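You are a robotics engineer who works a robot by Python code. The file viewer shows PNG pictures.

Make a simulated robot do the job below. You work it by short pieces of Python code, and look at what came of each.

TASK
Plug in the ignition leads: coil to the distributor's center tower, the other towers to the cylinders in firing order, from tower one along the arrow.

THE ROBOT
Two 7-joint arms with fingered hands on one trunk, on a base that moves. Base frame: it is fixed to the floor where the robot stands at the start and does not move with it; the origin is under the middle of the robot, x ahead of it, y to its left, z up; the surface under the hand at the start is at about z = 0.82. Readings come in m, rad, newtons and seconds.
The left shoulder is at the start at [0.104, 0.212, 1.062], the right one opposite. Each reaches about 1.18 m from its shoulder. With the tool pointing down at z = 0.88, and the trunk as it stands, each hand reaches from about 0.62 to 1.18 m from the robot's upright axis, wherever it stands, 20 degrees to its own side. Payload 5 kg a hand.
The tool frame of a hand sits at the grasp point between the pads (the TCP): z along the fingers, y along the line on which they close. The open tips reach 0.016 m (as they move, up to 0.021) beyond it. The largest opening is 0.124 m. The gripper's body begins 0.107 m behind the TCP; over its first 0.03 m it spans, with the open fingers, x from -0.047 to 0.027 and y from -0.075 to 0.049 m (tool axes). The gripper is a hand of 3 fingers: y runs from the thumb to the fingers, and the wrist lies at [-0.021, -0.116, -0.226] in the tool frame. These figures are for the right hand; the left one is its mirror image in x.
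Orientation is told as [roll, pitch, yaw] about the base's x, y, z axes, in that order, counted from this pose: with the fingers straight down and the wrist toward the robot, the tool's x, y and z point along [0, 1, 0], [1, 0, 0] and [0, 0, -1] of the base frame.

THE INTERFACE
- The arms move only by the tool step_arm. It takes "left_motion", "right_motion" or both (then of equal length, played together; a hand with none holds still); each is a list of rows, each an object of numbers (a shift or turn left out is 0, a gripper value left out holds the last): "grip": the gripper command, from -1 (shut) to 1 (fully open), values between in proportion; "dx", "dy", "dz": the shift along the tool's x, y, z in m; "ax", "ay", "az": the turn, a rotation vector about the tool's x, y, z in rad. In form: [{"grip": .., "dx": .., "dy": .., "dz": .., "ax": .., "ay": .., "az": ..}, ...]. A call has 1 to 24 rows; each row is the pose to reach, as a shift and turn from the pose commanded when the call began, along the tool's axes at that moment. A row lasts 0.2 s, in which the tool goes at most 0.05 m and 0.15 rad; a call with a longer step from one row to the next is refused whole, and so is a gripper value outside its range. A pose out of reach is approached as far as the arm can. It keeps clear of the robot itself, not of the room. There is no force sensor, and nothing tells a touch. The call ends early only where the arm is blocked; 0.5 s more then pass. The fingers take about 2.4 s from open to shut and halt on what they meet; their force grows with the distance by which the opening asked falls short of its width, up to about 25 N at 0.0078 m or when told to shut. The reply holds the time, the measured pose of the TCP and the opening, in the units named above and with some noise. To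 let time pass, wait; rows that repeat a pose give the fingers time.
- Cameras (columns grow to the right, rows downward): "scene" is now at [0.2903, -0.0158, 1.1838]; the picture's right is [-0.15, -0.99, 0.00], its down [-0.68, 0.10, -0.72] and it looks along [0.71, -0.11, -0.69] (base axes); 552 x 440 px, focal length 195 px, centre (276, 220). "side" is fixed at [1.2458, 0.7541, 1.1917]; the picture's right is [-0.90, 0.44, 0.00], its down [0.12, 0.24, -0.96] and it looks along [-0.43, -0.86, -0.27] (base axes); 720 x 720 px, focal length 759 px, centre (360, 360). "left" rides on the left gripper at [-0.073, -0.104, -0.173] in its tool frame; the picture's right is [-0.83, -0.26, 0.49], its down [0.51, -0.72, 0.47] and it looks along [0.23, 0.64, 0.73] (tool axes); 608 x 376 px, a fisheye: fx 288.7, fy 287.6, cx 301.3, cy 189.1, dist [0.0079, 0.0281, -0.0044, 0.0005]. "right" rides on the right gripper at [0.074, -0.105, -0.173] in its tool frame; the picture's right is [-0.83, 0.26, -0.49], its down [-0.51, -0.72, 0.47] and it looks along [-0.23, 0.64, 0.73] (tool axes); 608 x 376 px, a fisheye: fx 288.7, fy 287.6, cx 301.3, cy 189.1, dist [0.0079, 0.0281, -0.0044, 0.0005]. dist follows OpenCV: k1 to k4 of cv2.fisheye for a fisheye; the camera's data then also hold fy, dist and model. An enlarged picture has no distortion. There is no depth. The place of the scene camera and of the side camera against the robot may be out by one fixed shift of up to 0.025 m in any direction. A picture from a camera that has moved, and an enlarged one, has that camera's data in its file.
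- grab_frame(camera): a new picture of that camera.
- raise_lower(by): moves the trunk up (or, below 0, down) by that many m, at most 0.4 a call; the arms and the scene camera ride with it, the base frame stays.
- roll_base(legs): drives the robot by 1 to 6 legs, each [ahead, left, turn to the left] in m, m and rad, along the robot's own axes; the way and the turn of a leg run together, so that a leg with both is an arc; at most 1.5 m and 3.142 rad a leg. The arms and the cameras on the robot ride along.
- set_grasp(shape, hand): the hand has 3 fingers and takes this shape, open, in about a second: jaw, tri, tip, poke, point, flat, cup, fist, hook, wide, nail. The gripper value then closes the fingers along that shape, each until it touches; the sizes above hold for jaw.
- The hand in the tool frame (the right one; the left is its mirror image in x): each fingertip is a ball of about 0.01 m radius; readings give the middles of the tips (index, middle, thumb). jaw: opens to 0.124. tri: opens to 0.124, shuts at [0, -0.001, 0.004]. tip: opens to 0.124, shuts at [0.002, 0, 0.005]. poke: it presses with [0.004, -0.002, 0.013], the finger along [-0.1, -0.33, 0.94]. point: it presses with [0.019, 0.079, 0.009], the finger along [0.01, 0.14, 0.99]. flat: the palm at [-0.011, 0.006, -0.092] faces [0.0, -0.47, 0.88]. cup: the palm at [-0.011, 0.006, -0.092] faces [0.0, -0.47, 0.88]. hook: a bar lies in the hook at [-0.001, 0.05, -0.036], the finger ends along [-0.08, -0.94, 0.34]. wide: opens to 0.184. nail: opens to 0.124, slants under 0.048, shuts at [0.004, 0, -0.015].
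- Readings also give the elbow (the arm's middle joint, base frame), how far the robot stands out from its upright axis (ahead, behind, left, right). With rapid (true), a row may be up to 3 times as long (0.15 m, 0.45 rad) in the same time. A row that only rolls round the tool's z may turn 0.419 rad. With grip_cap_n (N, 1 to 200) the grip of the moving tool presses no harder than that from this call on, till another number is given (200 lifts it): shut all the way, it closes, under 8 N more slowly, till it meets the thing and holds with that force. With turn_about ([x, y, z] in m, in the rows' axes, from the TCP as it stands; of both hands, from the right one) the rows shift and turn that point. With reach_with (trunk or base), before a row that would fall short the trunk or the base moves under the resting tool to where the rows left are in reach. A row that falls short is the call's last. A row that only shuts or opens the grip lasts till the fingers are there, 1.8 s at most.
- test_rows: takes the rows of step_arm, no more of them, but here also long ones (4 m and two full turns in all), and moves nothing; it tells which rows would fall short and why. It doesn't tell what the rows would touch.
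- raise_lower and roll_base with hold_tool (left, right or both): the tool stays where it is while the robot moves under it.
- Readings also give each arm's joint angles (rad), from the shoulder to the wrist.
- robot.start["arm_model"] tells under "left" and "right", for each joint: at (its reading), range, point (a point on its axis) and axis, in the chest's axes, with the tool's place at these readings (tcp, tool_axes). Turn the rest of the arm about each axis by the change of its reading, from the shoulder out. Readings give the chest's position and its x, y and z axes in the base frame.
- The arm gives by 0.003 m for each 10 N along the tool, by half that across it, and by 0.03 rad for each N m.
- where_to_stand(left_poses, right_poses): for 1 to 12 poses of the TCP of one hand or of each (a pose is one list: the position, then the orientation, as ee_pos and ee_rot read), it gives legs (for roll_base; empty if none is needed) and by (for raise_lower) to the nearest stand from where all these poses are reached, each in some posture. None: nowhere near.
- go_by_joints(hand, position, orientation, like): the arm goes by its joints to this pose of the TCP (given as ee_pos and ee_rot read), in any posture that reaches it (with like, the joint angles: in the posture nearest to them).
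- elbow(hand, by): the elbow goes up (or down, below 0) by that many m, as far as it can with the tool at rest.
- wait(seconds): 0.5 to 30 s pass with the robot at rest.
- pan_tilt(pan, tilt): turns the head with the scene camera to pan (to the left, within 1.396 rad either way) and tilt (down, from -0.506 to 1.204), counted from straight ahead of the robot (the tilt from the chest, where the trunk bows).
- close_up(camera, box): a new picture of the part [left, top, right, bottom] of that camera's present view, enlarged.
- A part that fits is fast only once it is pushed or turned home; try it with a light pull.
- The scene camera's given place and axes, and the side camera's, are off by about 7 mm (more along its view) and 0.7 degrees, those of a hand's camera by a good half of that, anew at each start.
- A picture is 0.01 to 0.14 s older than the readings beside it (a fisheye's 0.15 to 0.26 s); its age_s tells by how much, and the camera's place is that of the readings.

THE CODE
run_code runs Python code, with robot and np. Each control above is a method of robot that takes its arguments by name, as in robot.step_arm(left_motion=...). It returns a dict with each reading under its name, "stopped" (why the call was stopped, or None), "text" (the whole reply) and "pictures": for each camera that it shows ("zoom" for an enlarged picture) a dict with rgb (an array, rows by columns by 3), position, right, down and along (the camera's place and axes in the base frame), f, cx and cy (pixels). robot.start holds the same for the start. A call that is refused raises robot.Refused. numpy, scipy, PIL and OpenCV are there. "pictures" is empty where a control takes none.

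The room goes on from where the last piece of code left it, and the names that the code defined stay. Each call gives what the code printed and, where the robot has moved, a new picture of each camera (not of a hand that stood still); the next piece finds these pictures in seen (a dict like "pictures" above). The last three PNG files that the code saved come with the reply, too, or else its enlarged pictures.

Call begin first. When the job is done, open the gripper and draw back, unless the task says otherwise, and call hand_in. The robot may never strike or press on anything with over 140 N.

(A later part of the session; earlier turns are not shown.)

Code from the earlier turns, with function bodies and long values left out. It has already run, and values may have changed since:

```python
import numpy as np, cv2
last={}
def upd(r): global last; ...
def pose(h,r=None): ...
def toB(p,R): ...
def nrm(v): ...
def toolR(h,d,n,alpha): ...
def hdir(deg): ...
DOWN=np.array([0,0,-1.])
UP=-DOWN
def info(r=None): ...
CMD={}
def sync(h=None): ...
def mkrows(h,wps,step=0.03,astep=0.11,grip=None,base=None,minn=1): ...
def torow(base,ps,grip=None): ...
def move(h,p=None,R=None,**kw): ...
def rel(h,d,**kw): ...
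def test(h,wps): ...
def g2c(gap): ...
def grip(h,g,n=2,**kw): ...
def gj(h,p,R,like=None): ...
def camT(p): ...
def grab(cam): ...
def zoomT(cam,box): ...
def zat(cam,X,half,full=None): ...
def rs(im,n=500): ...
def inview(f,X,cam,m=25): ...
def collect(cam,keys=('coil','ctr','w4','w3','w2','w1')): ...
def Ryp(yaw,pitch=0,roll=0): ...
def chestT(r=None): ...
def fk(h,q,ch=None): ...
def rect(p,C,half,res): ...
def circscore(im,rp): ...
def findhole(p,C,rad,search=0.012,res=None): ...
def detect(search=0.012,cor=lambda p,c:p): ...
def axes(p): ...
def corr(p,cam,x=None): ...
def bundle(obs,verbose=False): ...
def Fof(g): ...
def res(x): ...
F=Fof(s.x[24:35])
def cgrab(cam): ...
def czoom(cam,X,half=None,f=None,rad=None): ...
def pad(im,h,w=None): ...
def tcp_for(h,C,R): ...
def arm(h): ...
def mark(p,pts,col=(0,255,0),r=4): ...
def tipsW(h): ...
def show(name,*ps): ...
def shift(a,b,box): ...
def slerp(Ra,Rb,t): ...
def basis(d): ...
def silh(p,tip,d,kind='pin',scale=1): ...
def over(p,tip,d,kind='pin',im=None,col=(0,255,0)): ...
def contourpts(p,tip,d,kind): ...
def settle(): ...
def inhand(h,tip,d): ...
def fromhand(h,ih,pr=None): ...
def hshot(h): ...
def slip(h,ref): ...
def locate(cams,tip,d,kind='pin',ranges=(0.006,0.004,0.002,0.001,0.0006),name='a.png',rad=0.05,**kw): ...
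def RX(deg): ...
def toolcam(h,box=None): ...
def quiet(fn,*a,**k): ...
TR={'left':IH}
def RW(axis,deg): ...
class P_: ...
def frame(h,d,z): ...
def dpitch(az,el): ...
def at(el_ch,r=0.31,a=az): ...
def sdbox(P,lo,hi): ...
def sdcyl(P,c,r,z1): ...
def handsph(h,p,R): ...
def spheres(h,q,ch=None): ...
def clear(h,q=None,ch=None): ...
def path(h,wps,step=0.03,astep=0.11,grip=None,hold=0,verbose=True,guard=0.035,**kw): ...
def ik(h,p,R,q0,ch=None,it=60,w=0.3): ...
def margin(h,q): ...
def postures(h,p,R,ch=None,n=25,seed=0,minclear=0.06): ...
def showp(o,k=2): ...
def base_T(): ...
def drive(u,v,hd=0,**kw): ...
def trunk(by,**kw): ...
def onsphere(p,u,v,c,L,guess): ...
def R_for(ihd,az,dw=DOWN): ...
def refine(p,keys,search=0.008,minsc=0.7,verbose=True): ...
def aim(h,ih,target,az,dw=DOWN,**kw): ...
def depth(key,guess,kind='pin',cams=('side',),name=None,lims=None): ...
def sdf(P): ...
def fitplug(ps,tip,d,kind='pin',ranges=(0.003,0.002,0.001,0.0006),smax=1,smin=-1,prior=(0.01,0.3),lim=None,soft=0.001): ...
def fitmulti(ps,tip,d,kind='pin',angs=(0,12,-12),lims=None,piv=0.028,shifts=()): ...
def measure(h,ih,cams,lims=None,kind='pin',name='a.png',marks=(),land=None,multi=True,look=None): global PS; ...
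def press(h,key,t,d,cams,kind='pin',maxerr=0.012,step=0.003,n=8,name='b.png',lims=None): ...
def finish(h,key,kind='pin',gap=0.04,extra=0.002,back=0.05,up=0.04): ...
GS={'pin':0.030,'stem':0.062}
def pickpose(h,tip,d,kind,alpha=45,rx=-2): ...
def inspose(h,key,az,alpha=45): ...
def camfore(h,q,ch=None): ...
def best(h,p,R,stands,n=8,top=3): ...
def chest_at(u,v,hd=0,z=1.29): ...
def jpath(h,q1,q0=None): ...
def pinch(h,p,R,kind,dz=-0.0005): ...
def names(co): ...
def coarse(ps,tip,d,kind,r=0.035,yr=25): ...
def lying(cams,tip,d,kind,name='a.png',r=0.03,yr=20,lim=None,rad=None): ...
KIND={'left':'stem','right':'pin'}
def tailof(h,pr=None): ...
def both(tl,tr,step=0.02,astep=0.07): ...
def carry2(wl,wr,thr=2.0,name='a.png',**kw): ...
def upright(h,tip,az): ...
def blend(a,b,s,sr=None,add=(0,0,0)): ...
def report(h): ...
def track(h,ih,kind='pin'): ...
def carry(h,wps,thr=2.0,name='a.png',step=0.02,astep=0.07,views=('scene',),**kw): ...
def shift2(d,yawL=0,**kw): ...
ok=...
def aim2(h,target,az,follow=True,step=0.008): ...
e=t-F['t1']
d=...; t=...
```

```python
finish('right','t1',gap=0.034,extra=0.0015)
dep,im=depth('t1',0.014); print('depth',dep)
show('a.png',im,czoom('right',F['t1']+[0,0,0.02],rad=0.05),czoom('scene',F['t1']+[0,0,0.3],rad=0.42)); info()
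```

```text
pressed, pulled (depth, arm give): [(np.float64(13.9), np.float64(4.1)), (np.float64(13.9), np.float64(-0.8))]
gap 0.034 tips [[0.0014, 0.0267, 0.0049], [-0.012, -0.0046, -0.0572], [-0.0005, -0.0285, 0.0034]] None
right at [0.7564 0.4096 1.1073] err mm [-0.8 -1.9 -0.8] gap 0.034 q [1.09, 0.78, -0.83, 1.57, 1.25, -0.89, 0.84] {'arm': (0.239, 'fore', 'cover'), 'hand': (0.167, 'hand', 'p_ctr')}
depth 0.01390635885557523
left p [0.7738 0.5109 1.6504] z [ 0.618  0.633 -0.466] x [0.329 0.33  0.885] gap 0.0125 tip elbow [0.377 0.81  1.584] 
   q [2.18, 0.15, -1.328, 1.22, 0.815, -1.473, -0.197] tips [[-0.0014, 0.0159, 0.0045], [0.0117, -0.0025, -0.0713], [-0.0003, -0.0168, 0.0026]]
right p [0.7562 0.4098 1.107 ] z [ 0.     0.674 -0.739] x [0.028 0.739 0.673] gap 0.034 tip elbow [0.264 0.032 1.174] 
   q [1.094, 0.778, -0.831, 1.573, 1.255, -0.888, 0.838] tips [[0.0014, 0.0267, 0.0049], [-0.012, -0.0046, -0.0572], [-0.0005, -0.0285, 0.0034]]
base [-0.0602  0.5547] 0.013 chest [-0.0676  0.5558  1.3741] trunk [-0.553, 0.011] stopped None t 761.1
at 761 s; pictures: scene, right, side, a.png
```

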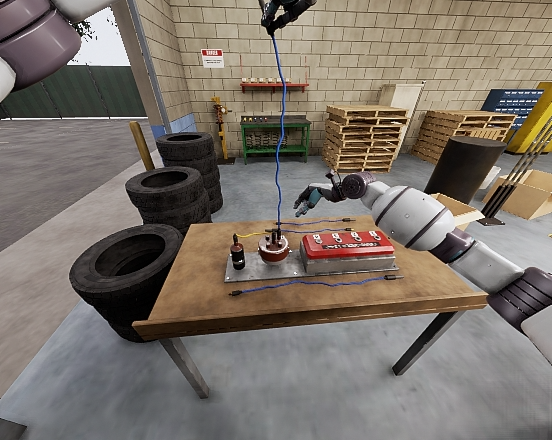

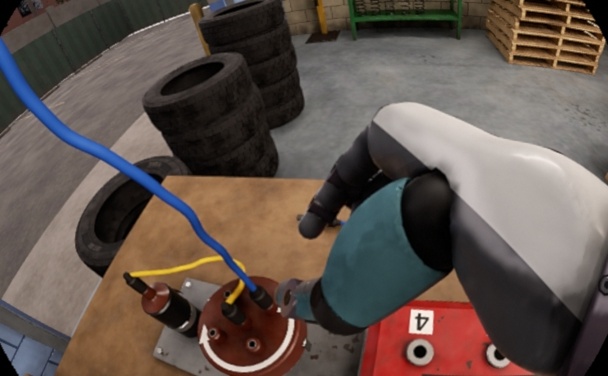

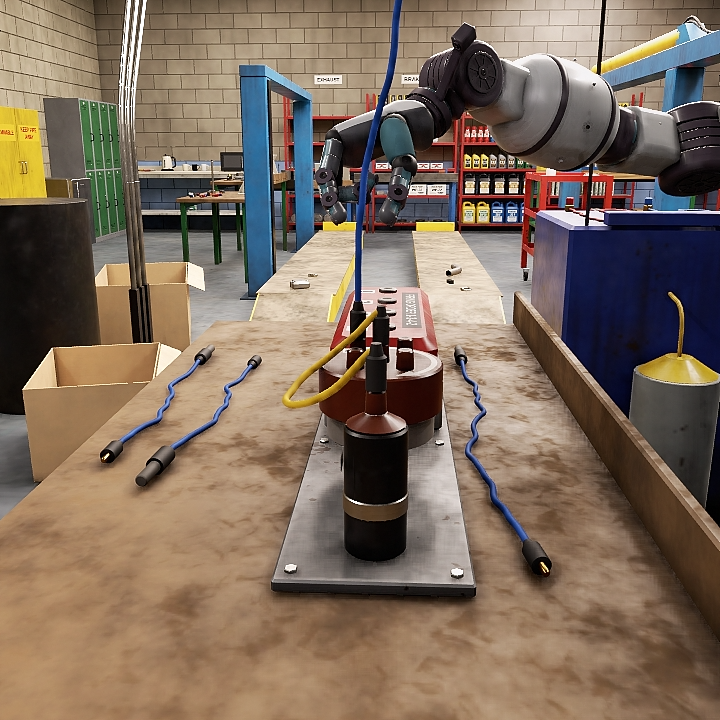

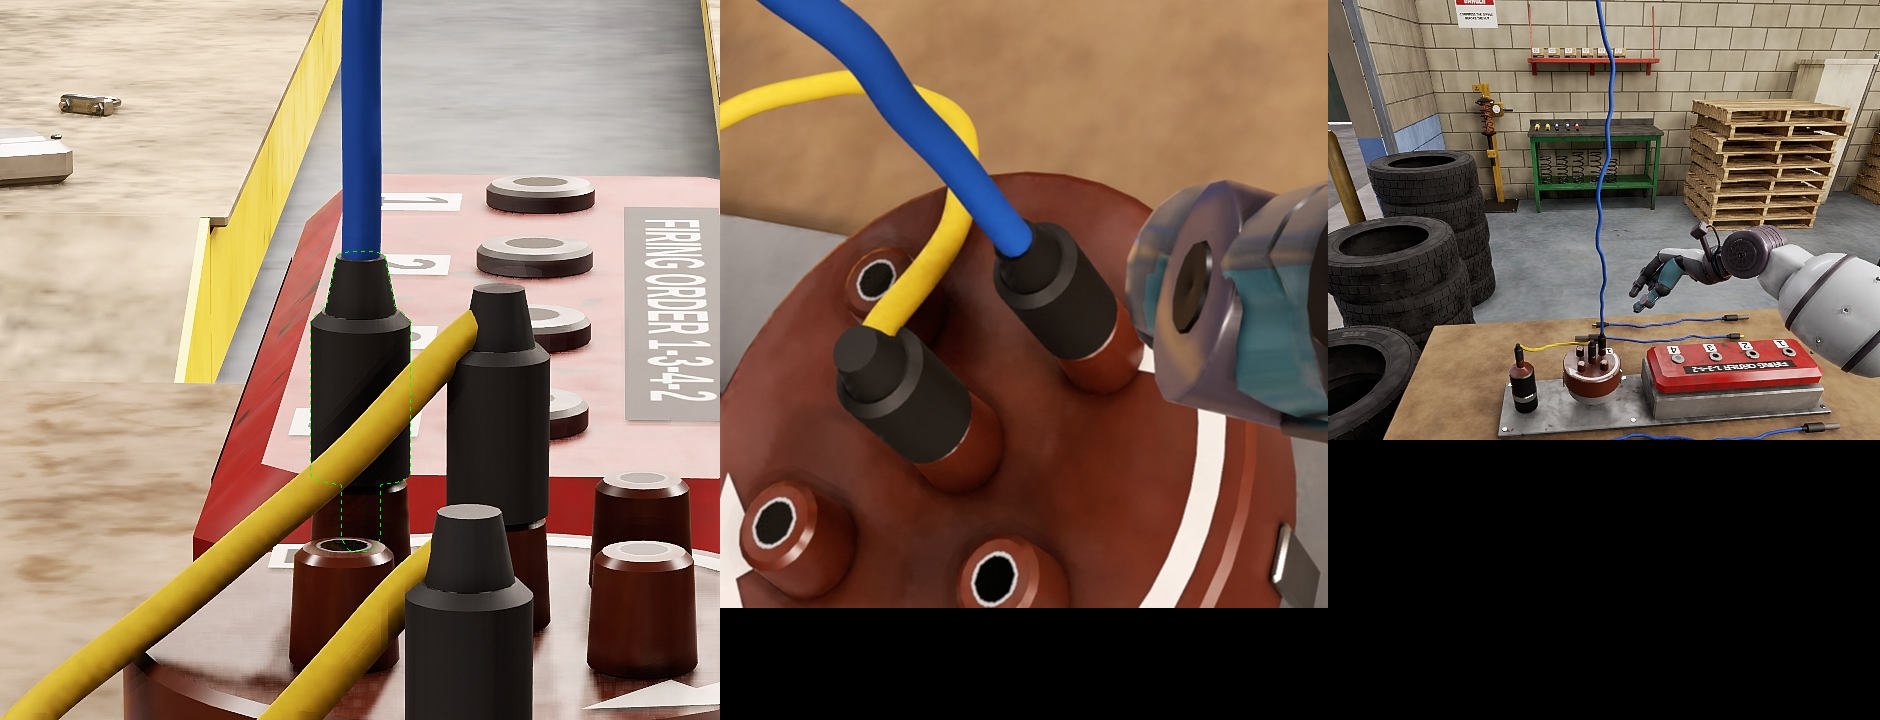

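```python
def follow(h,wps,ch=None,q0=None,n=6,pr=True):
    q=np.array(last[h+'_joint angles'] if q0 is None else q0); a=CMD[h] if q0 is None else fk(h,q,ch)[:2]
    for b in wps:
        for s in np.linspace(0,1,n+1)[1:]:
            p_,R_=blend(a,b,s); q,e=ik(h,p_,R_,q,ch)
        a=b
        if pr: print('  ',b[0].round(2),q.round(2),'e %.4f'%e,'elb',fk(h,q,ch)[2][3].round(2),[c[0] for c in clear(h,q,ch).values()])
    return q
def gpose(h,C,d,n):
    ih=TR[h]; a=nrm(ih[1]); b=nrm(np.array([0,0,1.])-a*a[2]); d=nrm(d); n=nrm(np.array(n,float)-d*(np.array(n,float)@d))
    R=np.stack([d,n,np.cross(d,n)],1)@np.stack([a,b,np.cross(a,b)],1).T
    return np.array(C,float)-R@(ih[0]-ih[1]*GS[KIND[h]]),R
def dv(deg): return np.array([0,-np.sin(np.radians(deg)),np.cos(np.radians(deg))])
for az in (0,-25):
  wl=[gpose('left',C,dv(a),hdir(z_)) for C,a,z_ in [([0.77,0.48,1.63],0,20),([0.76,0.36,1.60],35,0),([0.76,0.25,1.52],70,0),([0.75,0.15,1.40],105,0),([0.74,0.08,1.25],140,az/2),([0.735,0.04,1.10],180,az)]]
  follow('left',wl,chest_at(-0.06,0.1,0,1.372),q0=ik('left',*wl[0],last['left_joint angles'],chest_at(-0.06,0.1,0,1.372))[0])
wl=[gpose('left',C,dv(a),hdir(z_)) for C,a,z_ in [([0.77,0.68,1.53],0,20),([0.76,0.68,1.50],35,0),([0.76,0.68,1.45],70,0),([0.75,0.68,1.40],105,0),([0.74,0.68,1.25],140,0),([0.735,0.68,1.10],180,0)]]
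print(test('left',wl))
```

```text
[0.76 0.48 1.63] [ 2.    1.15 -1.36  1.78  0.83 -0.46 -0.75] e 0.0000 elb [0.17 0.73 1.43] [0.523, 0.503]
   [0.75 0.36 1.6 ] [ 2.21  1.05 -1.58  1.72  1.7  -0.62 -1.92] e 0.0000 elb [0.19 0.71 1.49] [0.563, 0.544]
   [0.75 0.25 1.52] [ 2.3   0.84 -1.75  1.82  1.34 -0.9  -1.89] e 0.0000 elb [0.25 0.64 1.55] [0.574, 0.486]
   [0.74 0.15 1.4 ] [ 2.3   0.53 -1.95  1.87  1.08 -1.2  -1.88] e 0.0000 elb [0.32 0.53 1.59] [0.543, 0.376]
   [0.73 0.08 1.25] [ 2.2   0.16 -2.19  1.79  0.95 -1.48 -1.94] e 0.0000 elb [0.39 0.36 1.56] [0.389, 0.246]
   [0.72 0.04 1.1 ] [ 1.99 -0.22 -2.51  1.52  0.92 -1.73 -2.18] e 0.0000 elb [0.41 0.19 1.46] [0.191, 0.129]
   [0.76 0.48 1.63] [ 2.    1.15 -1.36  1.78  0.83 -0.46 -0.75] e 0.0000 elb [0.17 0.73 1.43] [0.523, 0.503]
   [0.75 0.36 1.6 ] [ 2.21  1.05 -1.58  1.72  1.7  -0.62 -1.92] e 0.0000 elb [0.19 0.71 1.49] [0.563, 0.544]
   [0.75 0.25 1.52] [ 2.3   0.84 -1.75  1.82  1.34 -0.9  -1.89] e 0.0000 elb [0.25 0.64 1.55] [0.574, 0.486]
   [0.74 0.15 1.4 ] [ 2.3   0.53 -1.95  1.87  1.08 -1.2  -1.88] e 0.0000 elb [0.32 0.53 1.59] [0.543, 0.376]
   [0.73 0.08 1.25] [ 2.19  0.21 -2.23  1.87  0.74 -1.44 -1.88] e 0.0000 elb [0.39 0.38 1.56] [0.372, 0.24]
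   [0.72 0.04 1.1 ] [ 2.04 -0.05 -2.57  1.77  0.45 -1.54 -2.15] e 0.0002 elb [0.42 0.27 1.48] [0.194, 0.124]
every row is in reach
left fingertips at the last pose, as now bent (base frame): [[0.976, 0.244, 1.101], [0.9, 0.266, 1.096], [0.958, 0.216, 1.101]]
at 761 s; pictures: scene, side
```

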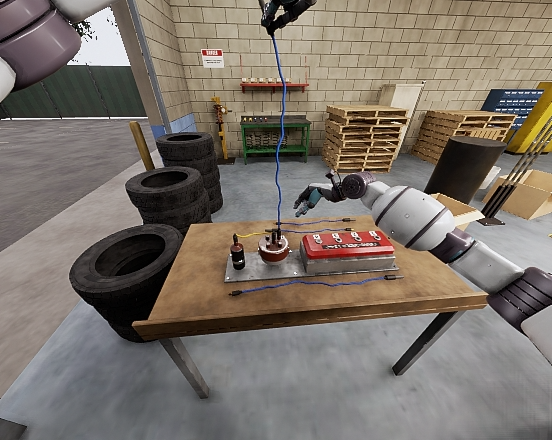

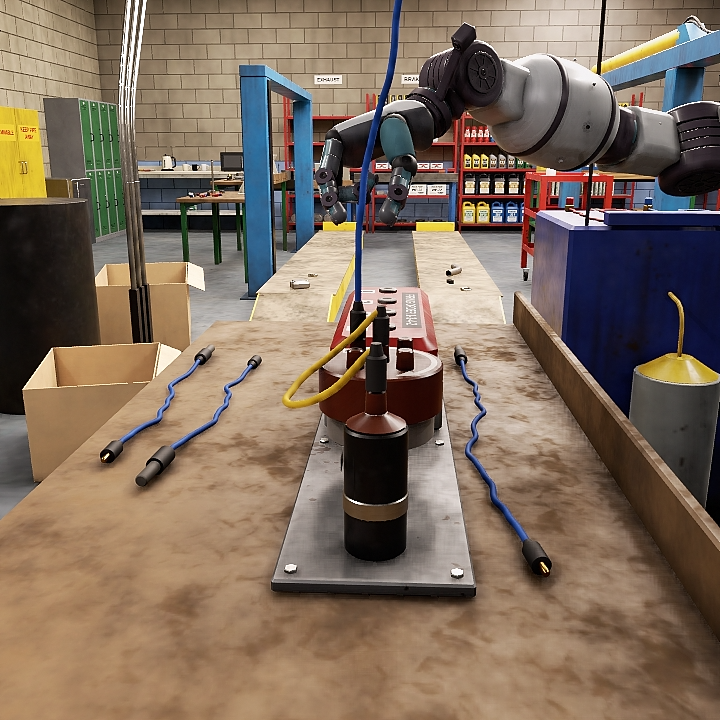

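```python
top=F['t1']+[0,0,0.040]
def arcpose(h,top,hor,ver,th,az,u=None):
    tail=top+[0,-hor,ver]
    if u is not None: tail[0]=u
    return gpose(h,tail+dv(th)*0.03,dv(th),hdir(az))
arc=[arcpose('left',top,*a) for a in [(0.03,0.592,5,25,0.76),(0.10,0.58,20,8,0.76),(0.17,0.56,35,0,0.76),(0.25,0.515,52,0,0.755),(0.32,0.455,70,0,0.75),(0.37,0.385,88,0,0.75),(0.41,0.31,105,0,0.745),(0.43,0.24,122,0,0.74),(0.44,0.17,140,0,0.738),(0.445,0.11,160,-3,0.735),(0.445,0.065,180,-5,0.735)]]
for st in [(-0.15,-0.1),(-0.15,0.05),(-0.06,-0.15)]:
    ch=chest_at(*st,0,1.372); print(st)
    q=ik('left',*arc[4],[2.3,0.84,-1.75,1.82,1.34,-0.9,-1.89],ch)[0]; follow('left',arc[4::2],ch,q0=q)
rel('right',[0,-0.30,0.08])
```

```text
(-0.15, -0.1)
   [0.74 0.14 1.49] [ 2.21  0.87 -1.77  1.61  1.45 -0.78 -2.17] e 0.0000 elb [0.17 0.45 1.52] [0.584, 0.462]
   [0.73 0.05 1.33] [ 2.16  0.63 -2.    1.73  0.96 -1.02 -2.01] e 0.0000 elb [0.24 0.37 1.52] [0.477, 0.3]
   [0.73 0.02 1.17] [ 2.05  0.38 -2.26  1.68  0.7  -1.31 -2.04] e 0.0000 elb [0.31 0.26 1.49] [0.32, 0.165]
   [0.72 0.04 1.06] [ 1.9   0.16 -2.57  1.54  0.49 -1.54 -2.23] e 0.0002 elb [0.34 0.17 1.42] [0.149, 0.088]
(-0.15, 0.05)
   [0.74 0.14 1.49] [ 2.21  0.65 -1.77  1.61  1.29 -0.82 -1.87] e 0.0000 elb [0.23 0.52 1.55] [0.586, 0.462]
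   [0.73 0.05 1.33] [ 2.17  0.35 -2.01  1.62  1.01 -1.08 -1.86] e 0.0000 elb [0.29 0.4  1.55] [0.478, 0.3]
   [0.73 0.02 1.17] [ 2.05  0.07 -2.28  1.51  0.89 -1.33 -1.98] e 0.0000 elb [0.33 0.27 1.5 ] [0.32, 0.165]
   [0.72 0.04 1.06] [ 1.88 -0.12 -2.57  1.36  0.71 -1.55 -2.26] e 0.0001 elb [0.34 0.19 1.41] [0.147, 0.088]
(-0.06, -0.15)
   [0.74 0.14 1.49] [ 2.28  1.07 -1.77  1.84  1.44 -0.84 -2.14] e 0.0000 elb [0.18 0.47 1.5 ] [0.571, 0.462]
   [0.73 0.05 1.33] [ 2.2   0.83 -1.98  2.    0.9  -1.11 -1.97] e 0.0000 elb [0.27 0.39 1.51] [0.475, 0.3]
   [0.73 0.02 1.17] [ 2.06  0.57 -2.24  1.97  0.6  -1.44 -2.  ] e 0.0000 elb [0.36 0.29 1.48] [0.317, 0.165]
   [0.72 0.04 1.06] [ 1.93  0.32 -2.56  1.82  0.38 -1.71 -2.18] e 0.0000 elb [0.41 0.19 1.43] [0.149, 0.088]
right at [0.7583 0.1106 1.1875] err mm [ 1.1 -0.8 -0.6] gap 0.034 q [1.15, 0.99, -0.64, 1.23, 1.72, -1.12, 0.26] {'arm': (0.313, 'fore', 'lip'), 'hand': (0.251, 'hand', 'cover')}
at 764 s; pictures: scene, right, side
```

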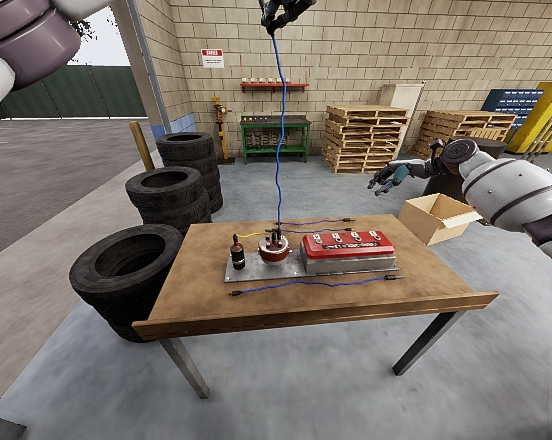

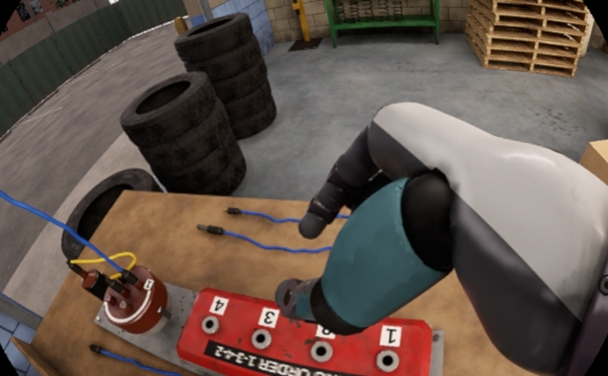

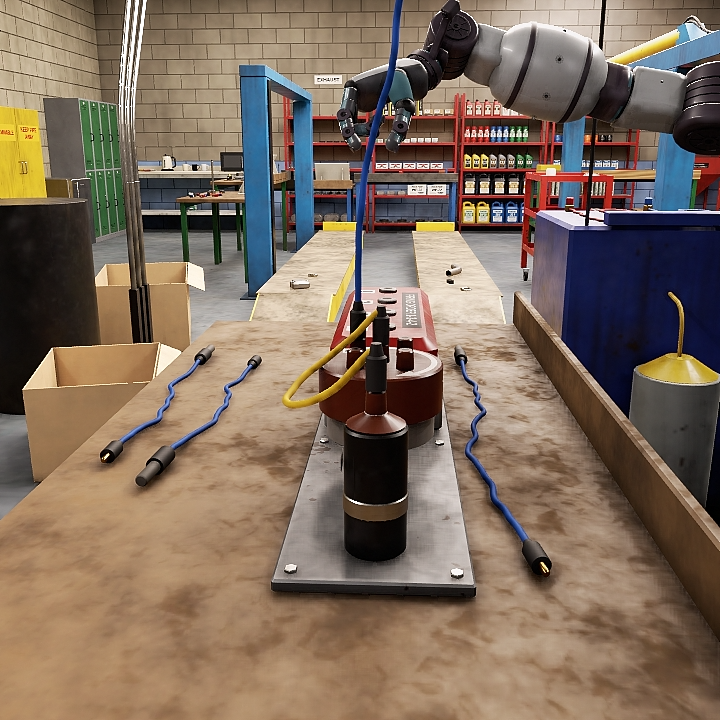

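```python
upd(robot.pan_tilt(pan=0.0,tilt=0.4))
ok=carry('left',arc[:2],thr=4,step=0.015,name='b.png')
if ok:
    drive(-0.12,0.25,hold_tool='left'); settle(); print(CMD['left'][0]-arc[1][0])
    ok=carry('left',arc[2:5],thr=4,step=0.015)
info()
```

```text
[0.749 0.448 1.642] tail [-0.5  0.5] alpha 7 td 34.7 [0.551, 0.521] q [2.1, 0.3, -1.5, 1.6, 0.4, -1.1, -0.2]
[0.749 0.374 1.628] tail [-1.6  0.6] alpha 7 td 34.4 [0.564, 0.532] q [2.2, 0.3, -1.6, 1.6, 0.6, -0.8, -0.5]
base (array([-0.1212,  0.2506]), 0.020000000000000018) None
[ 0.0016 -0.003  -0.0016]
[0.749 0.298 1.606] tail [-0.4  0.4] alpha 7 td 34.2 [0.615, 0.554] q [2.4, 0.6, -1.9, 1.6, 1.4, -0.4, -1.4]
[0.744 0.212 1.555] tail [-0.1  0.4] alpha 7 td 34.2 [0.616, 0.537] q [2.4, 0.4, -2.0, 1.6, 1.4, -0.6, -1.4]
[0.739 0.137 1.488] tail [-0.2  0.4] alpha 7 td 34.2 [0.612, 0.463] q [2.4, 0.2, -2.0, 1.5, 1.3, -0.7, -1.5]
left p [0.7371 0.1376 1.4885] z [ 0.993 -0.11   0.04 ] x [-0.117 -0.915  0.387] gap 0.0136 tip elbow [0.268 0.554 1.651] 
   q [2.409, 0.248, -2.032, 1.525, 1.321, -0.709, -1.497] tips [[-0.0022, 0.016, 0.0051], [0.0123, -0.0019, -0.0709], [-0.0015, -0.0181, 0.0029]]
right p [ 0.6977 -0.1963  1.1884] z [ 0.002  0.675 -0.738] x [0.026 0.737 0.675] gap 0.034 tip elbow [ 0.151 -0.345  1.24 ] 
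   q [1.148, 0.991, -0.642, 1.222, 1.719, -1.114, 0.26] tips [[0.0014, 0.0267, 0.0049], [-0.012, -0.0046, -0.0572], [-0.0005, -0.0285, 0.0034]]
base [-0.1212  0.2505] 0.02 chest [-0.1264  0.2516  1.3738] trunk [-0.554, 0.01] stopped None t 786.4
at 786 s; pictures: scene, right, left, side, b.png, a.png
```

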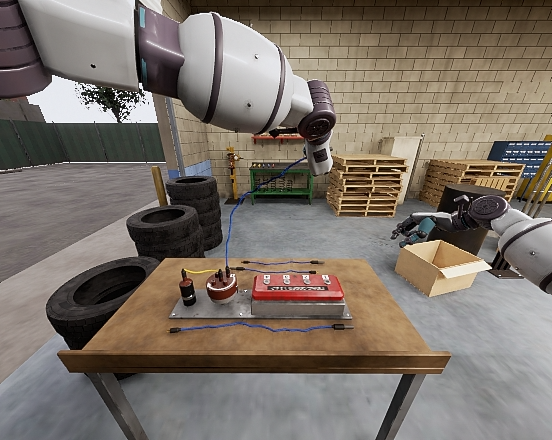

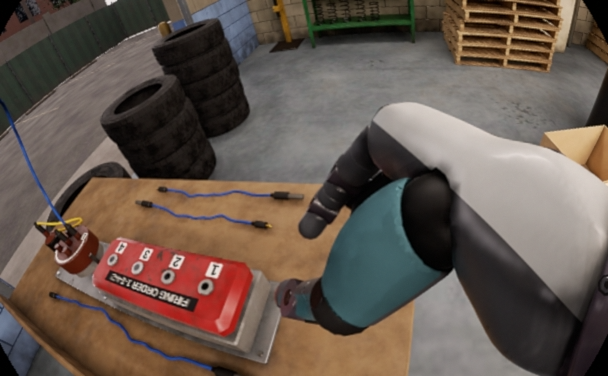

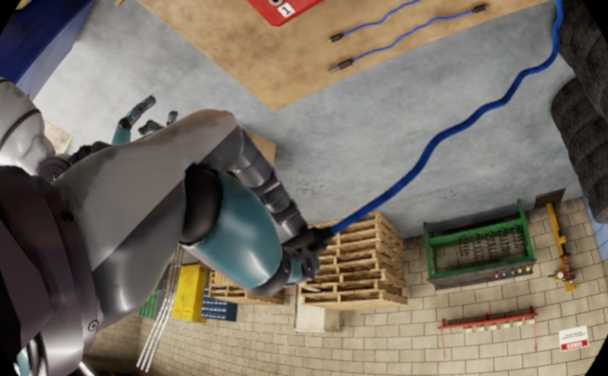

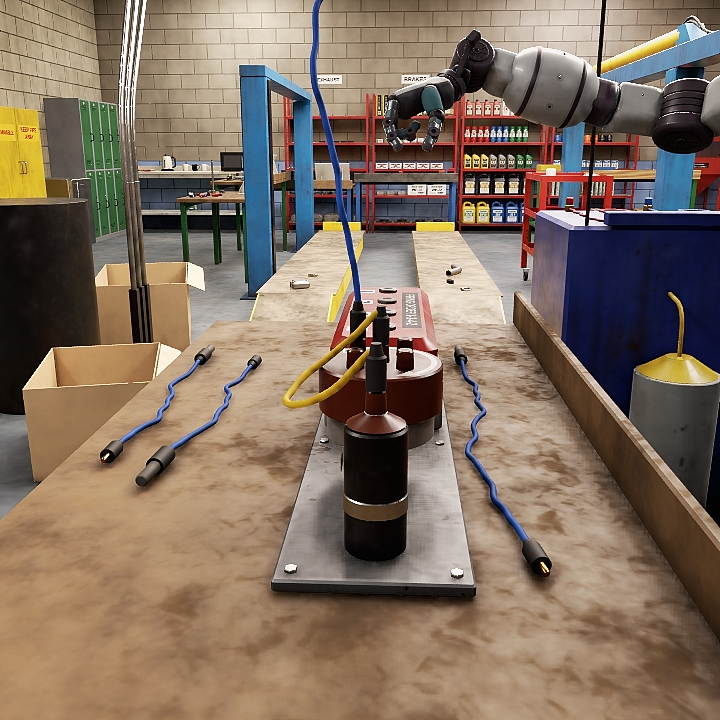

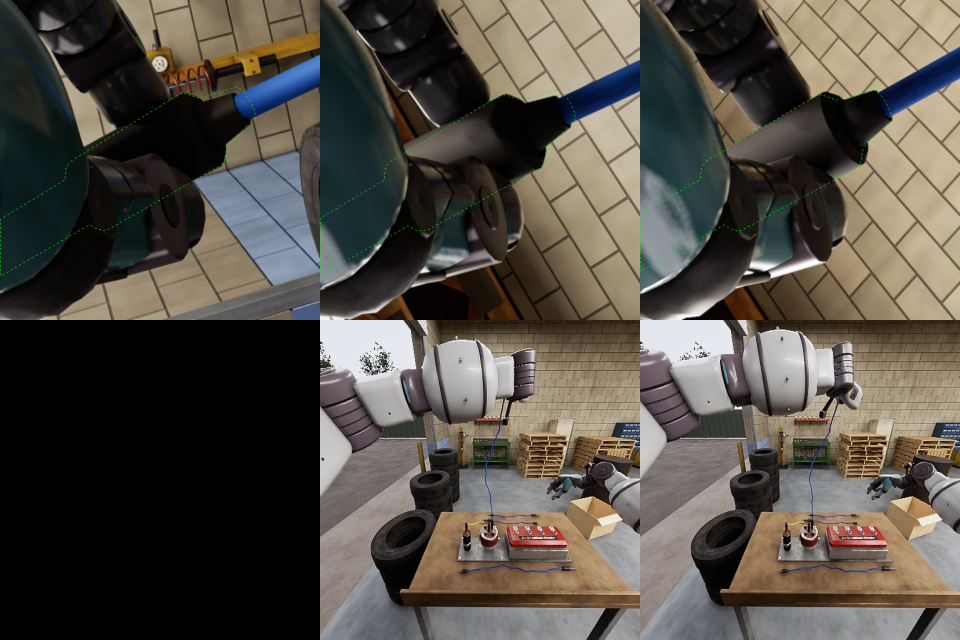

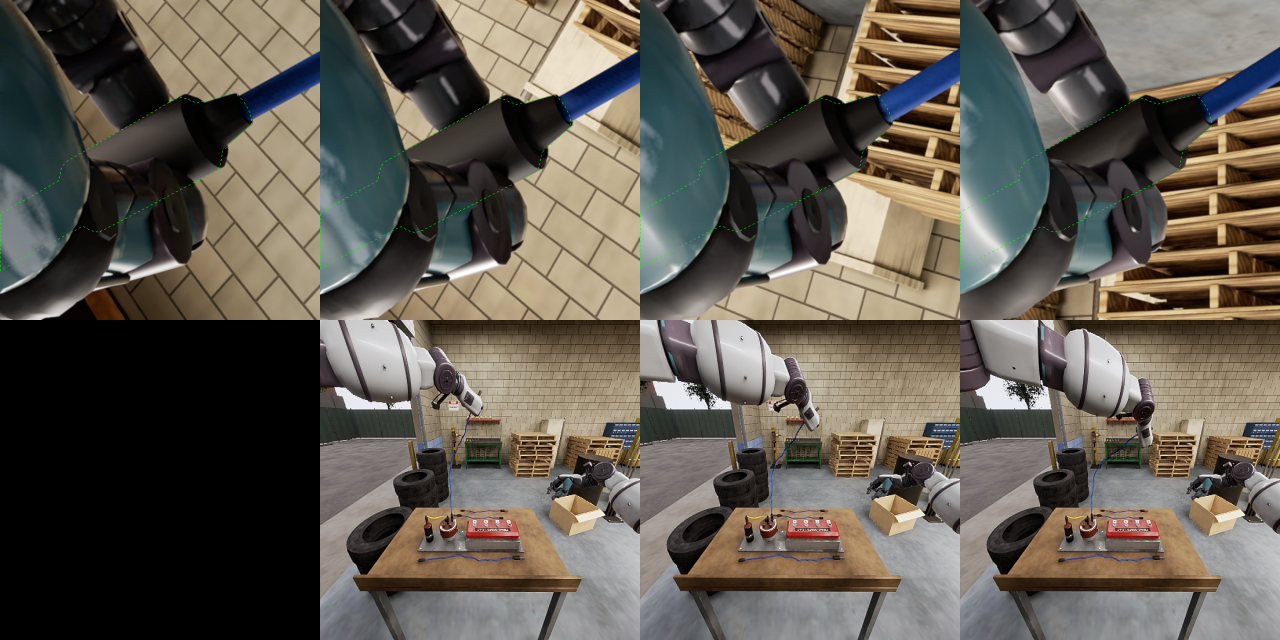

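```python
drive(-0.15,-0.05,hold_tool='left'); settle(); print(CMD['left'][0]-arc[4][0])
upd(robot.pan_tilt(pan=0.1,tilt=0.5))
print(test('left',arc[5:]))
ok=carry('left',arc[5:9],thr=4,step=0.015)
info()
```

```text
base (array([-0.1483, -0.0533]), 0.014000000000000012) None
[-0.0005 -0.0023  0.0003]
every row is in reach
left fingertips at the last pose, as now bent (base frame): [[0.662, -0.313, 1.06], [0.586, -0.285, 1.055], [0.641, -0.34, 1.059]]
[0.739 0.085 1.409] tail [ 0.7 -0.5] alpha 6 td 34.6 [0.559, 0.383] q [2.4, 0.6, -2.2, 1.7, 1.3, -0.7, -1.9]
[0.734 0.046 1.326] tail [ 1.  -0.5] alpha 6 td 34.3 [0.484, 0.3] q [2.3, 0.5, -2.2, 1.7, 1.0, -0.9, -1.9]
[0.729 0.029 1.248] tail [ 1.3 -0.1] alpha 6 td 34.3 [0.406, 0.231] q [2.1, 0.4, -2.2, 1.7, 0.9, -1.1, -1.9]
[0.727 0.024 1.171] tail [1.1 0.4] alpha 6 td 34.9 [0.318, 0.164] q [2.0, 0.3, -2.2, 1.6, 0.7, -1.3, -2.1]
left p [0.7259 0.0235 1.1706] z [ 0.993 -0.077 -0.086] x [-0.115 -0.675 -0.729] gap 0.0134 tip elbow [0.313 0.281 1.473] 
   q [1.997, 0.297, -2.197, 1.618, 0.716, -1.346, -2.051] tips [[-0.0017, 0.0159, 0.005], [0.0123, -0.0019, -0.0709], [-0.0002, -0.0189, 0.0034]]
right p [ 0.6662 -0.5     1.1872] z [ 0.003  0.675 -0.738] x [0.027 0.737 0.675] gap 0.034 tip elbow [ 0.119 -0.65   1.241] 
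   q [1.148, 0.99, -0.642, 1.222, 1.719, -1.114, 0.26] tips [[0.0014, 0.0267, 0.0049], [-0.012, -0.0046, -0.0572], [-0.0005, -0.0285, 0.0034]]
base [-0.1484 -0.0533] 0.014 chest [-0.1585 -0.0536  1.3735] trunk [-0.553, 0.011] stopped None t 805.2
at 805 s; pictures: scene, right, left, side, a.png
```

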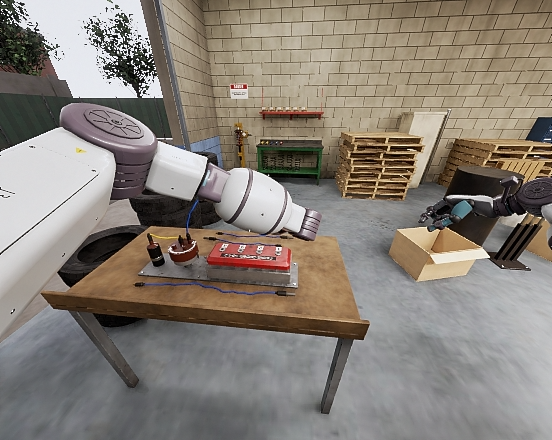

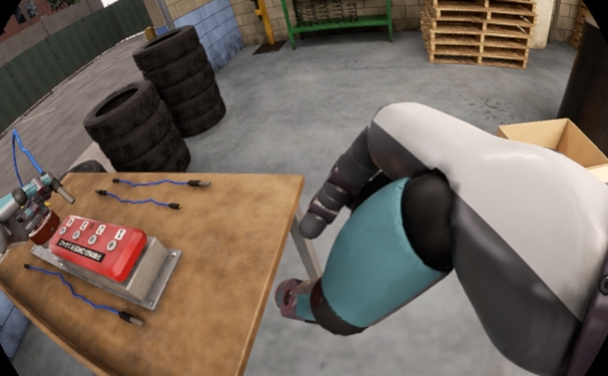

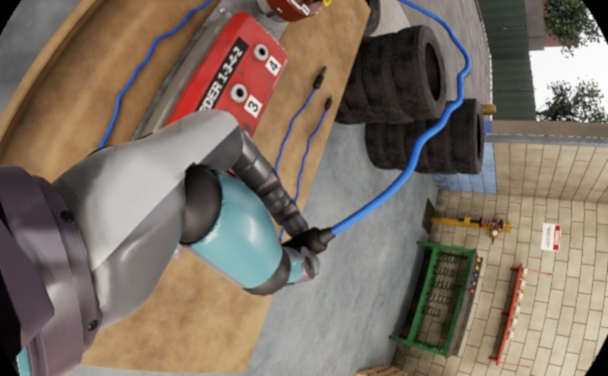

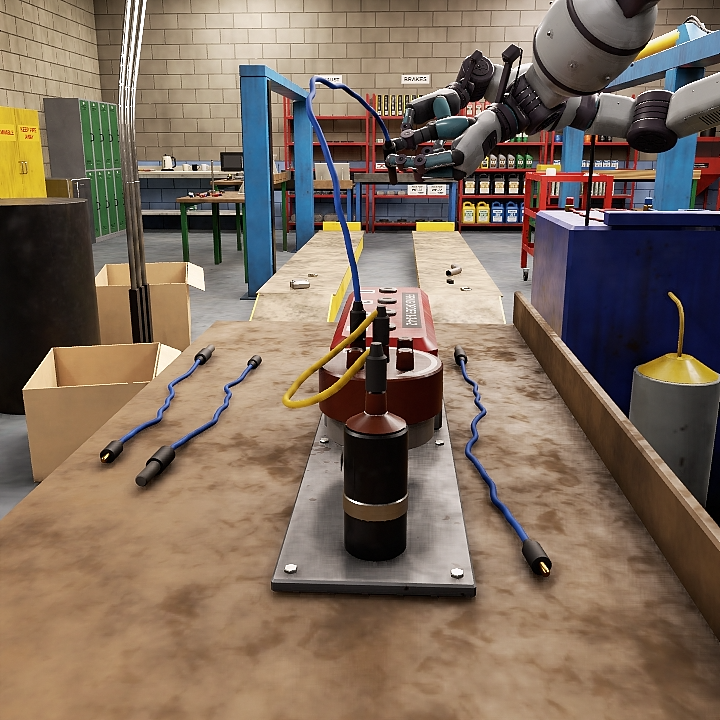

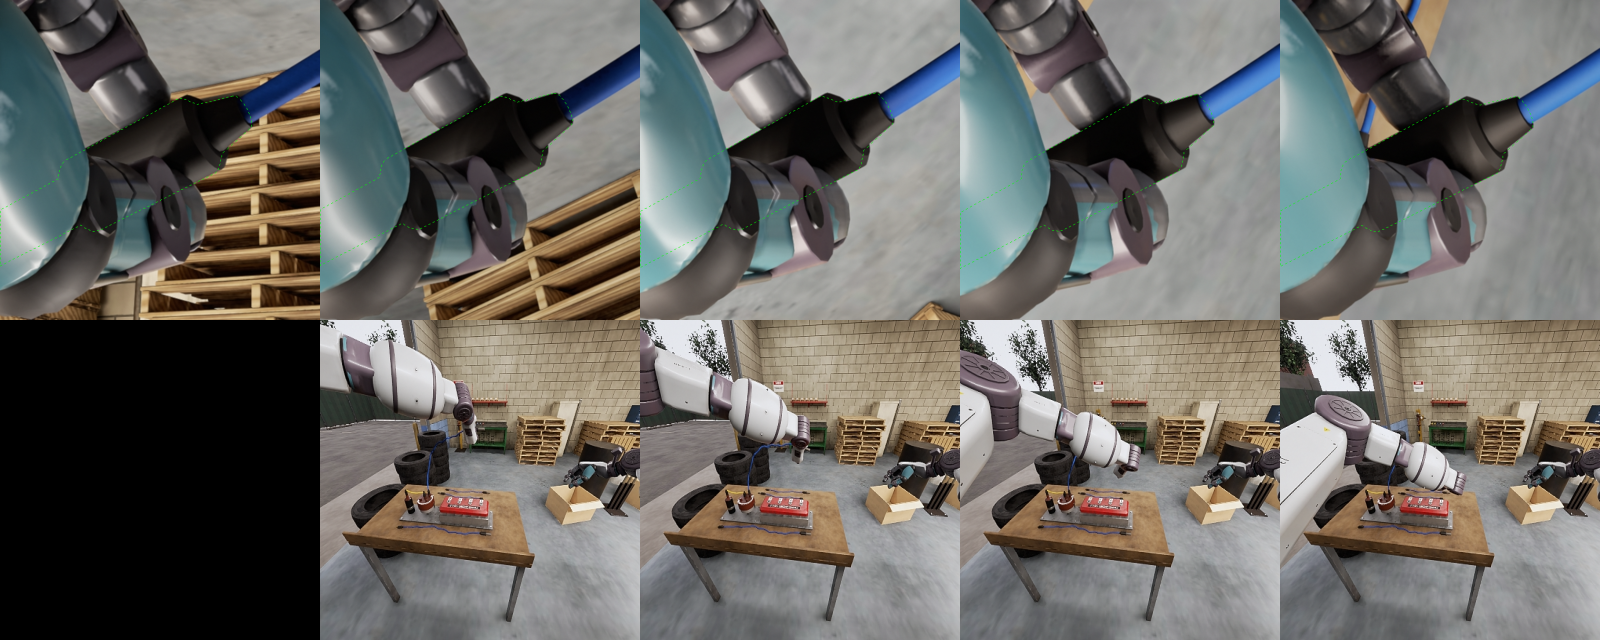

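```python
ok=carry('left',arc[9:],thr=4,step=0.015,name='b.png')
if ok:
    move('right',[0.80,-0.19,1.10],toolR('right',DOWN,hdir(88),35)); settle()
    t,d=measure('left',TR['left'],['side','left','right','scene'][:3],lims=[None,(0.066,1),None],kind='stem',marks=[F['w1'],F['w2']])
    TR['left']=inhand('left',t,d); report('left'); print('tip-hole mm',((t-F['w1'])*1000).round(1),d)
info()
```

```text
[0.724 0.028 1.105] tail [ 0.  -0.2] alpha 5 td 35.3 [0.221, 0.116] q [1.8, 0.3, -2.2, 1.6, 0.5, -1.5, -2.2]
[0.724 0.038 1.058] tail [0.1 0.3] alpha 5 td 34.2 [0.141, 0.088] q [1.7, 0.2, -2.3, 1.5, 0.3, -1.6, -2.4]
right at [ 0.7997 -0.1901  1.1019] err mm [-0.3 -0.1  1.9] gap 0.034 q [1.18, 0.52, -0.74, 1.04, 1.54, -0.81, 0.43] {'arm': (0.22, 'fore', 'lip'), 'hand': (0.244, 'hand', 'cover')}
refine right ['w1'] shift mm 2.7
multi fit tip [0.7245 0.0361 0.997 ] d [-0.116  0.005 -0.993] off [ 2. -2.] n 483 inl 0.84
left alpha 0.0 side 2.4  s 61.7 mm  outward offset 4.2 mm  td 34.2
tip-hole mm [-10.2  -3.3  40.2] [-0.1162  0.0047 -0.9932]
left p [0.7233 0.0366 1.0583] z [ 0.99  -0.083 -0.11 ] x [-0.114 -0.044 -0.992] gap 0.0145 tip elbow [0.332 0.243 1.348] 
   q [1.744, 0.222, -2.274, 1.47, 0.311, -1.641, -2.45] tips [[-0.0017, 0.0157, 0.0051], [0.0123, -0.0019, -0.0709], [-0.0004, -0.0184, 0.0026]]
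right p [ 0.7999 -0.1895  1.1017] z [ 0.029  0.816 -0.578] x [0.021 0.577 0.816] gap 0.034 tip elbow [ 0.246 -0.472  1.165] 
   q [1.182, 0.515, -0.742, 1.037, 1.534, -0.808, 0.431] tips [[0.0014, 0.0267, 0.0049], [-0.012, -0.0046, -0.0572], [-0.0005, -0.0285, 0.0034]]
base [-0.1483 -0.0533] 0.014 chest [-0.1573 -0.0524  1.3717] trunk [-0.553, 0.011] stopped None t 813.4
at 813 s; pictures: scene, right, left, side, b.png, a.png
```

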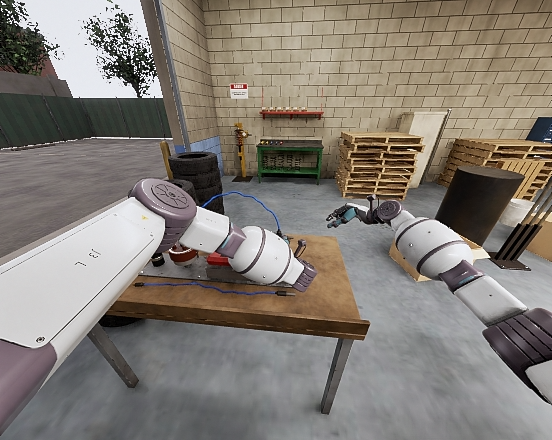

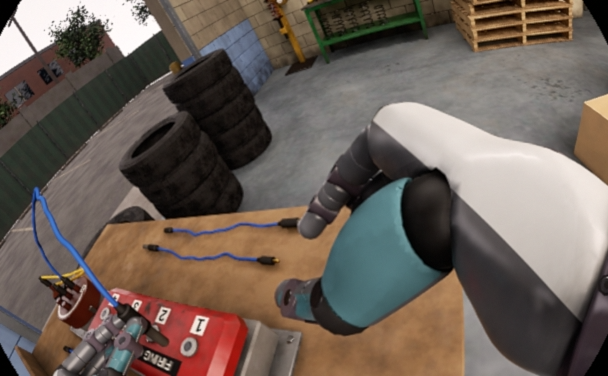

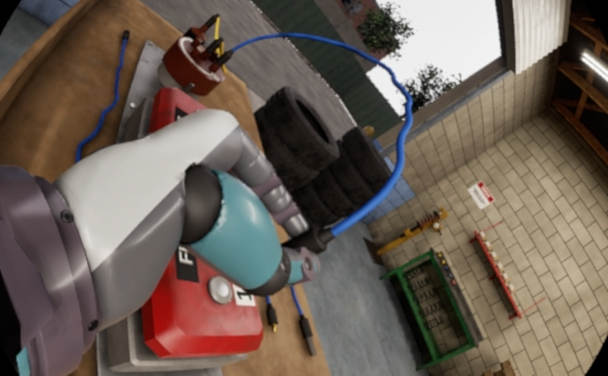

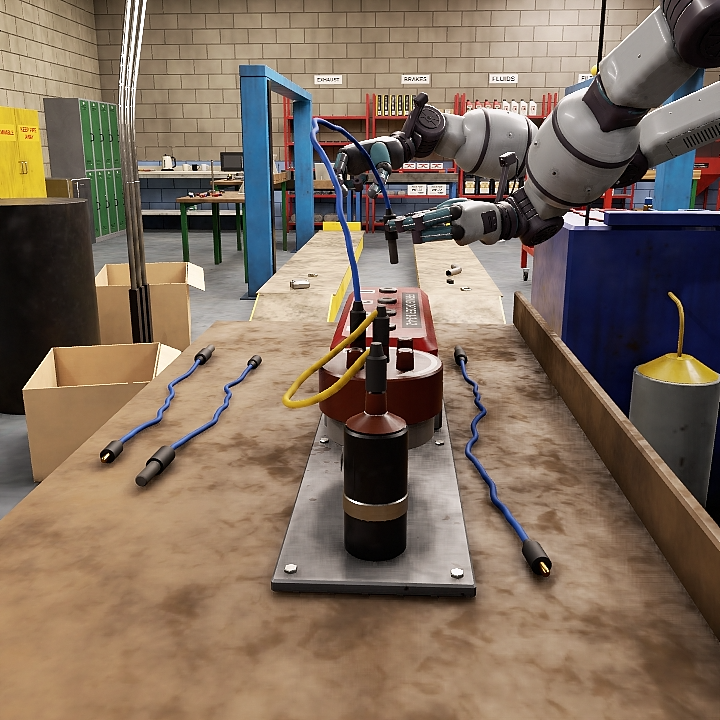

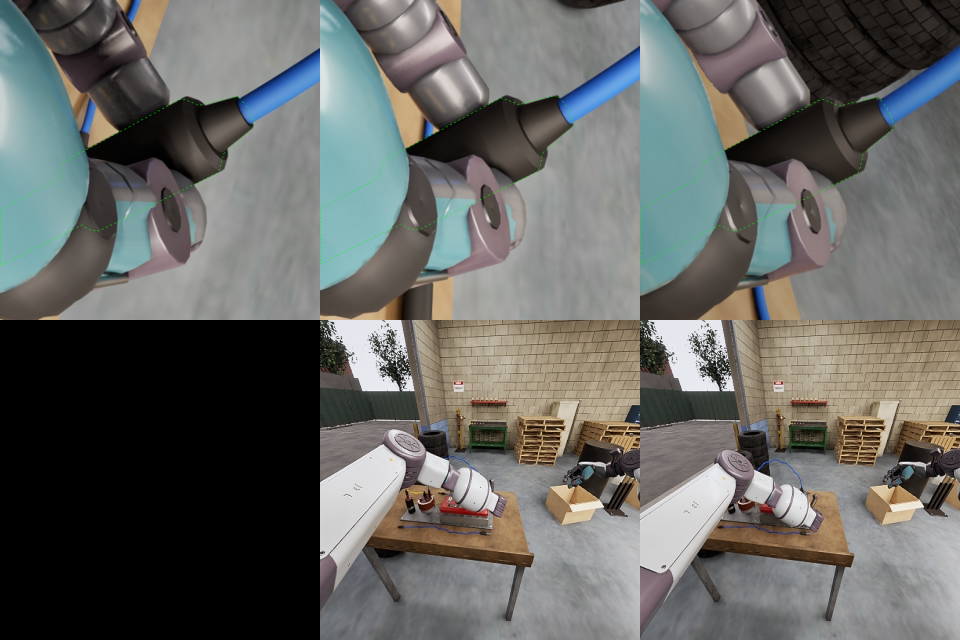

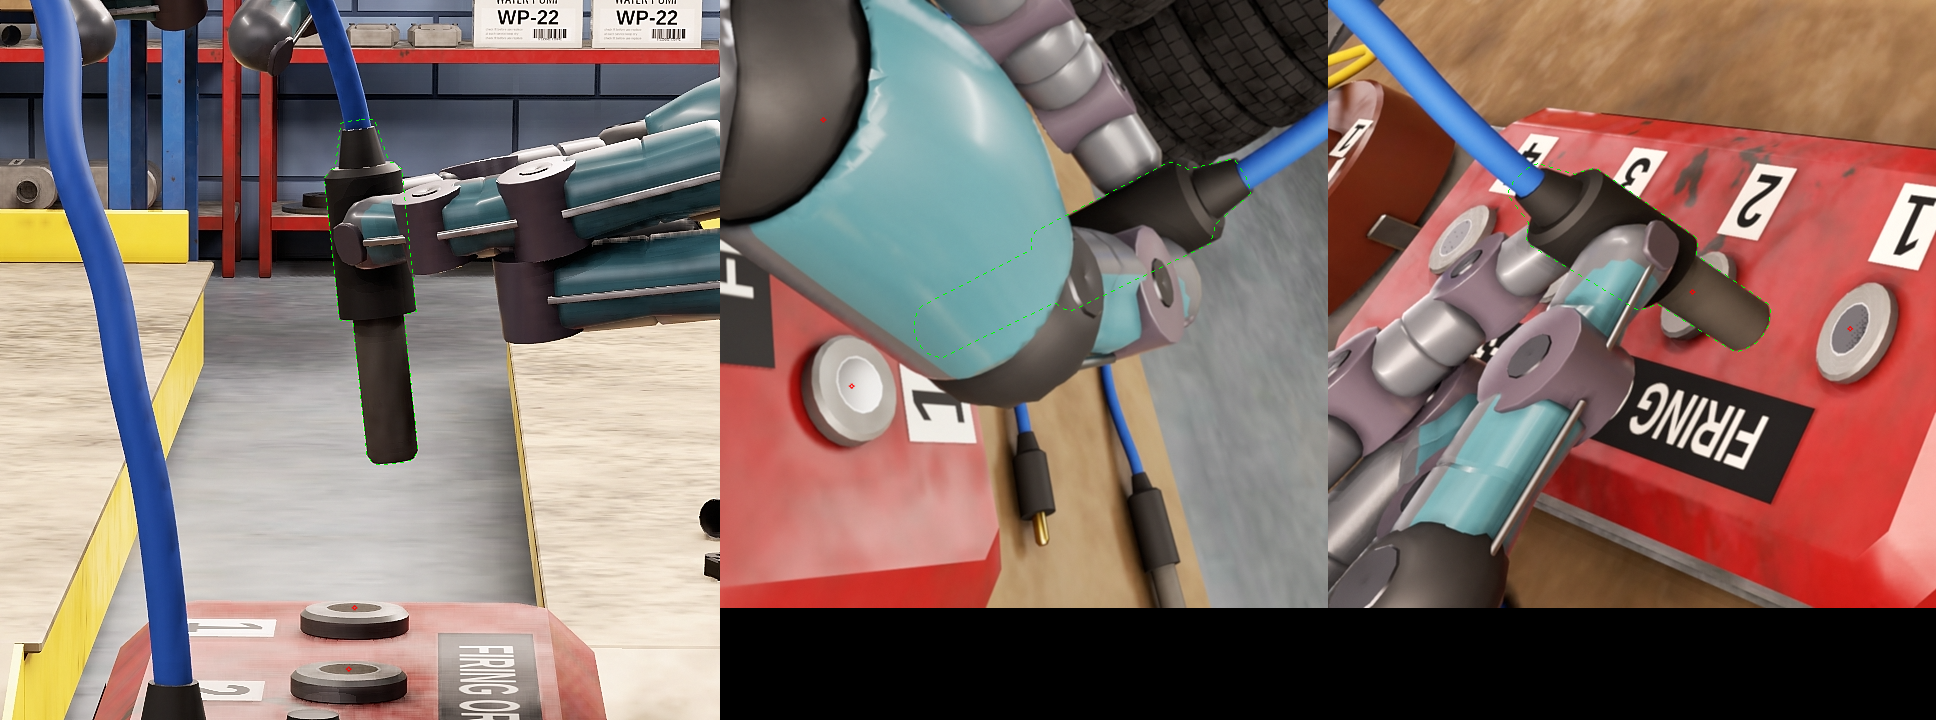

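```python
LS=[None,(0.066,1),None]
def meas(h,key,cams,name='a.png',lims=None,multi=False):
    kind=KIND[h]; t,d=measure(h,TR[h],cams,lims=lims or (LS if kind=='stem' else [None,(0.03,1),None]),kind=kind,marks=[F[key]],multi=multi,name=name)
    TR[h]=inhand(h,t,d); report(h); print('tip-hole mm',((t-F[key])*1000).round(1),d.round(3)); return t,d
aim2('left',F['w1']+[0,0,0.02],-5,follow=False)
t,d=meas('left','w1',['side','left','right'],name=None)
aim2('left',F['w1']+[0,0,0.005],-5,follow=False)
t,d=meas('left','w1',['side','left','right']); print(clear('left'),last['left_joint angles'])
```

```text
refine right ['w1'] shift mm 2.9
multi fit tip [0.7342 0.0385 0.9768] d [-0.004 -0.016 -1.   ] off [0.3 0.6] n 475 inl 0.81
left alpha -0.2 side 1.5  s 62.4 mm  outward offset 3.2 mm  td 34.5
tip-hole mm [-0.5 -0.9 20.1] [-0.004 -0.016 -1.   ]
refine right ['w3'] shift mm 3.3
multi fit tip [0.7348 0.0382 0.9619] d [ 0.    -0.005 -1.   ] off [-0.2  1.8] n 485 inl 0.75
left alpha -0.1 side 1.2  s 61.7 mm  outward offset 4.1 mm  td 33.2
tip-hole mm [ 0.1 -1.2  5.1] [ 0.    -0.005 -1.   ]
{'arm': (0.075, 'fore', 'lip'), 'hand': (0.04, 'hand', 'lip')} [1.587, 0.229, -2.203, 1.354, 0.094, -1.681, -2.435]
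at 817 s; pictures: scene, left, side, a.png
```

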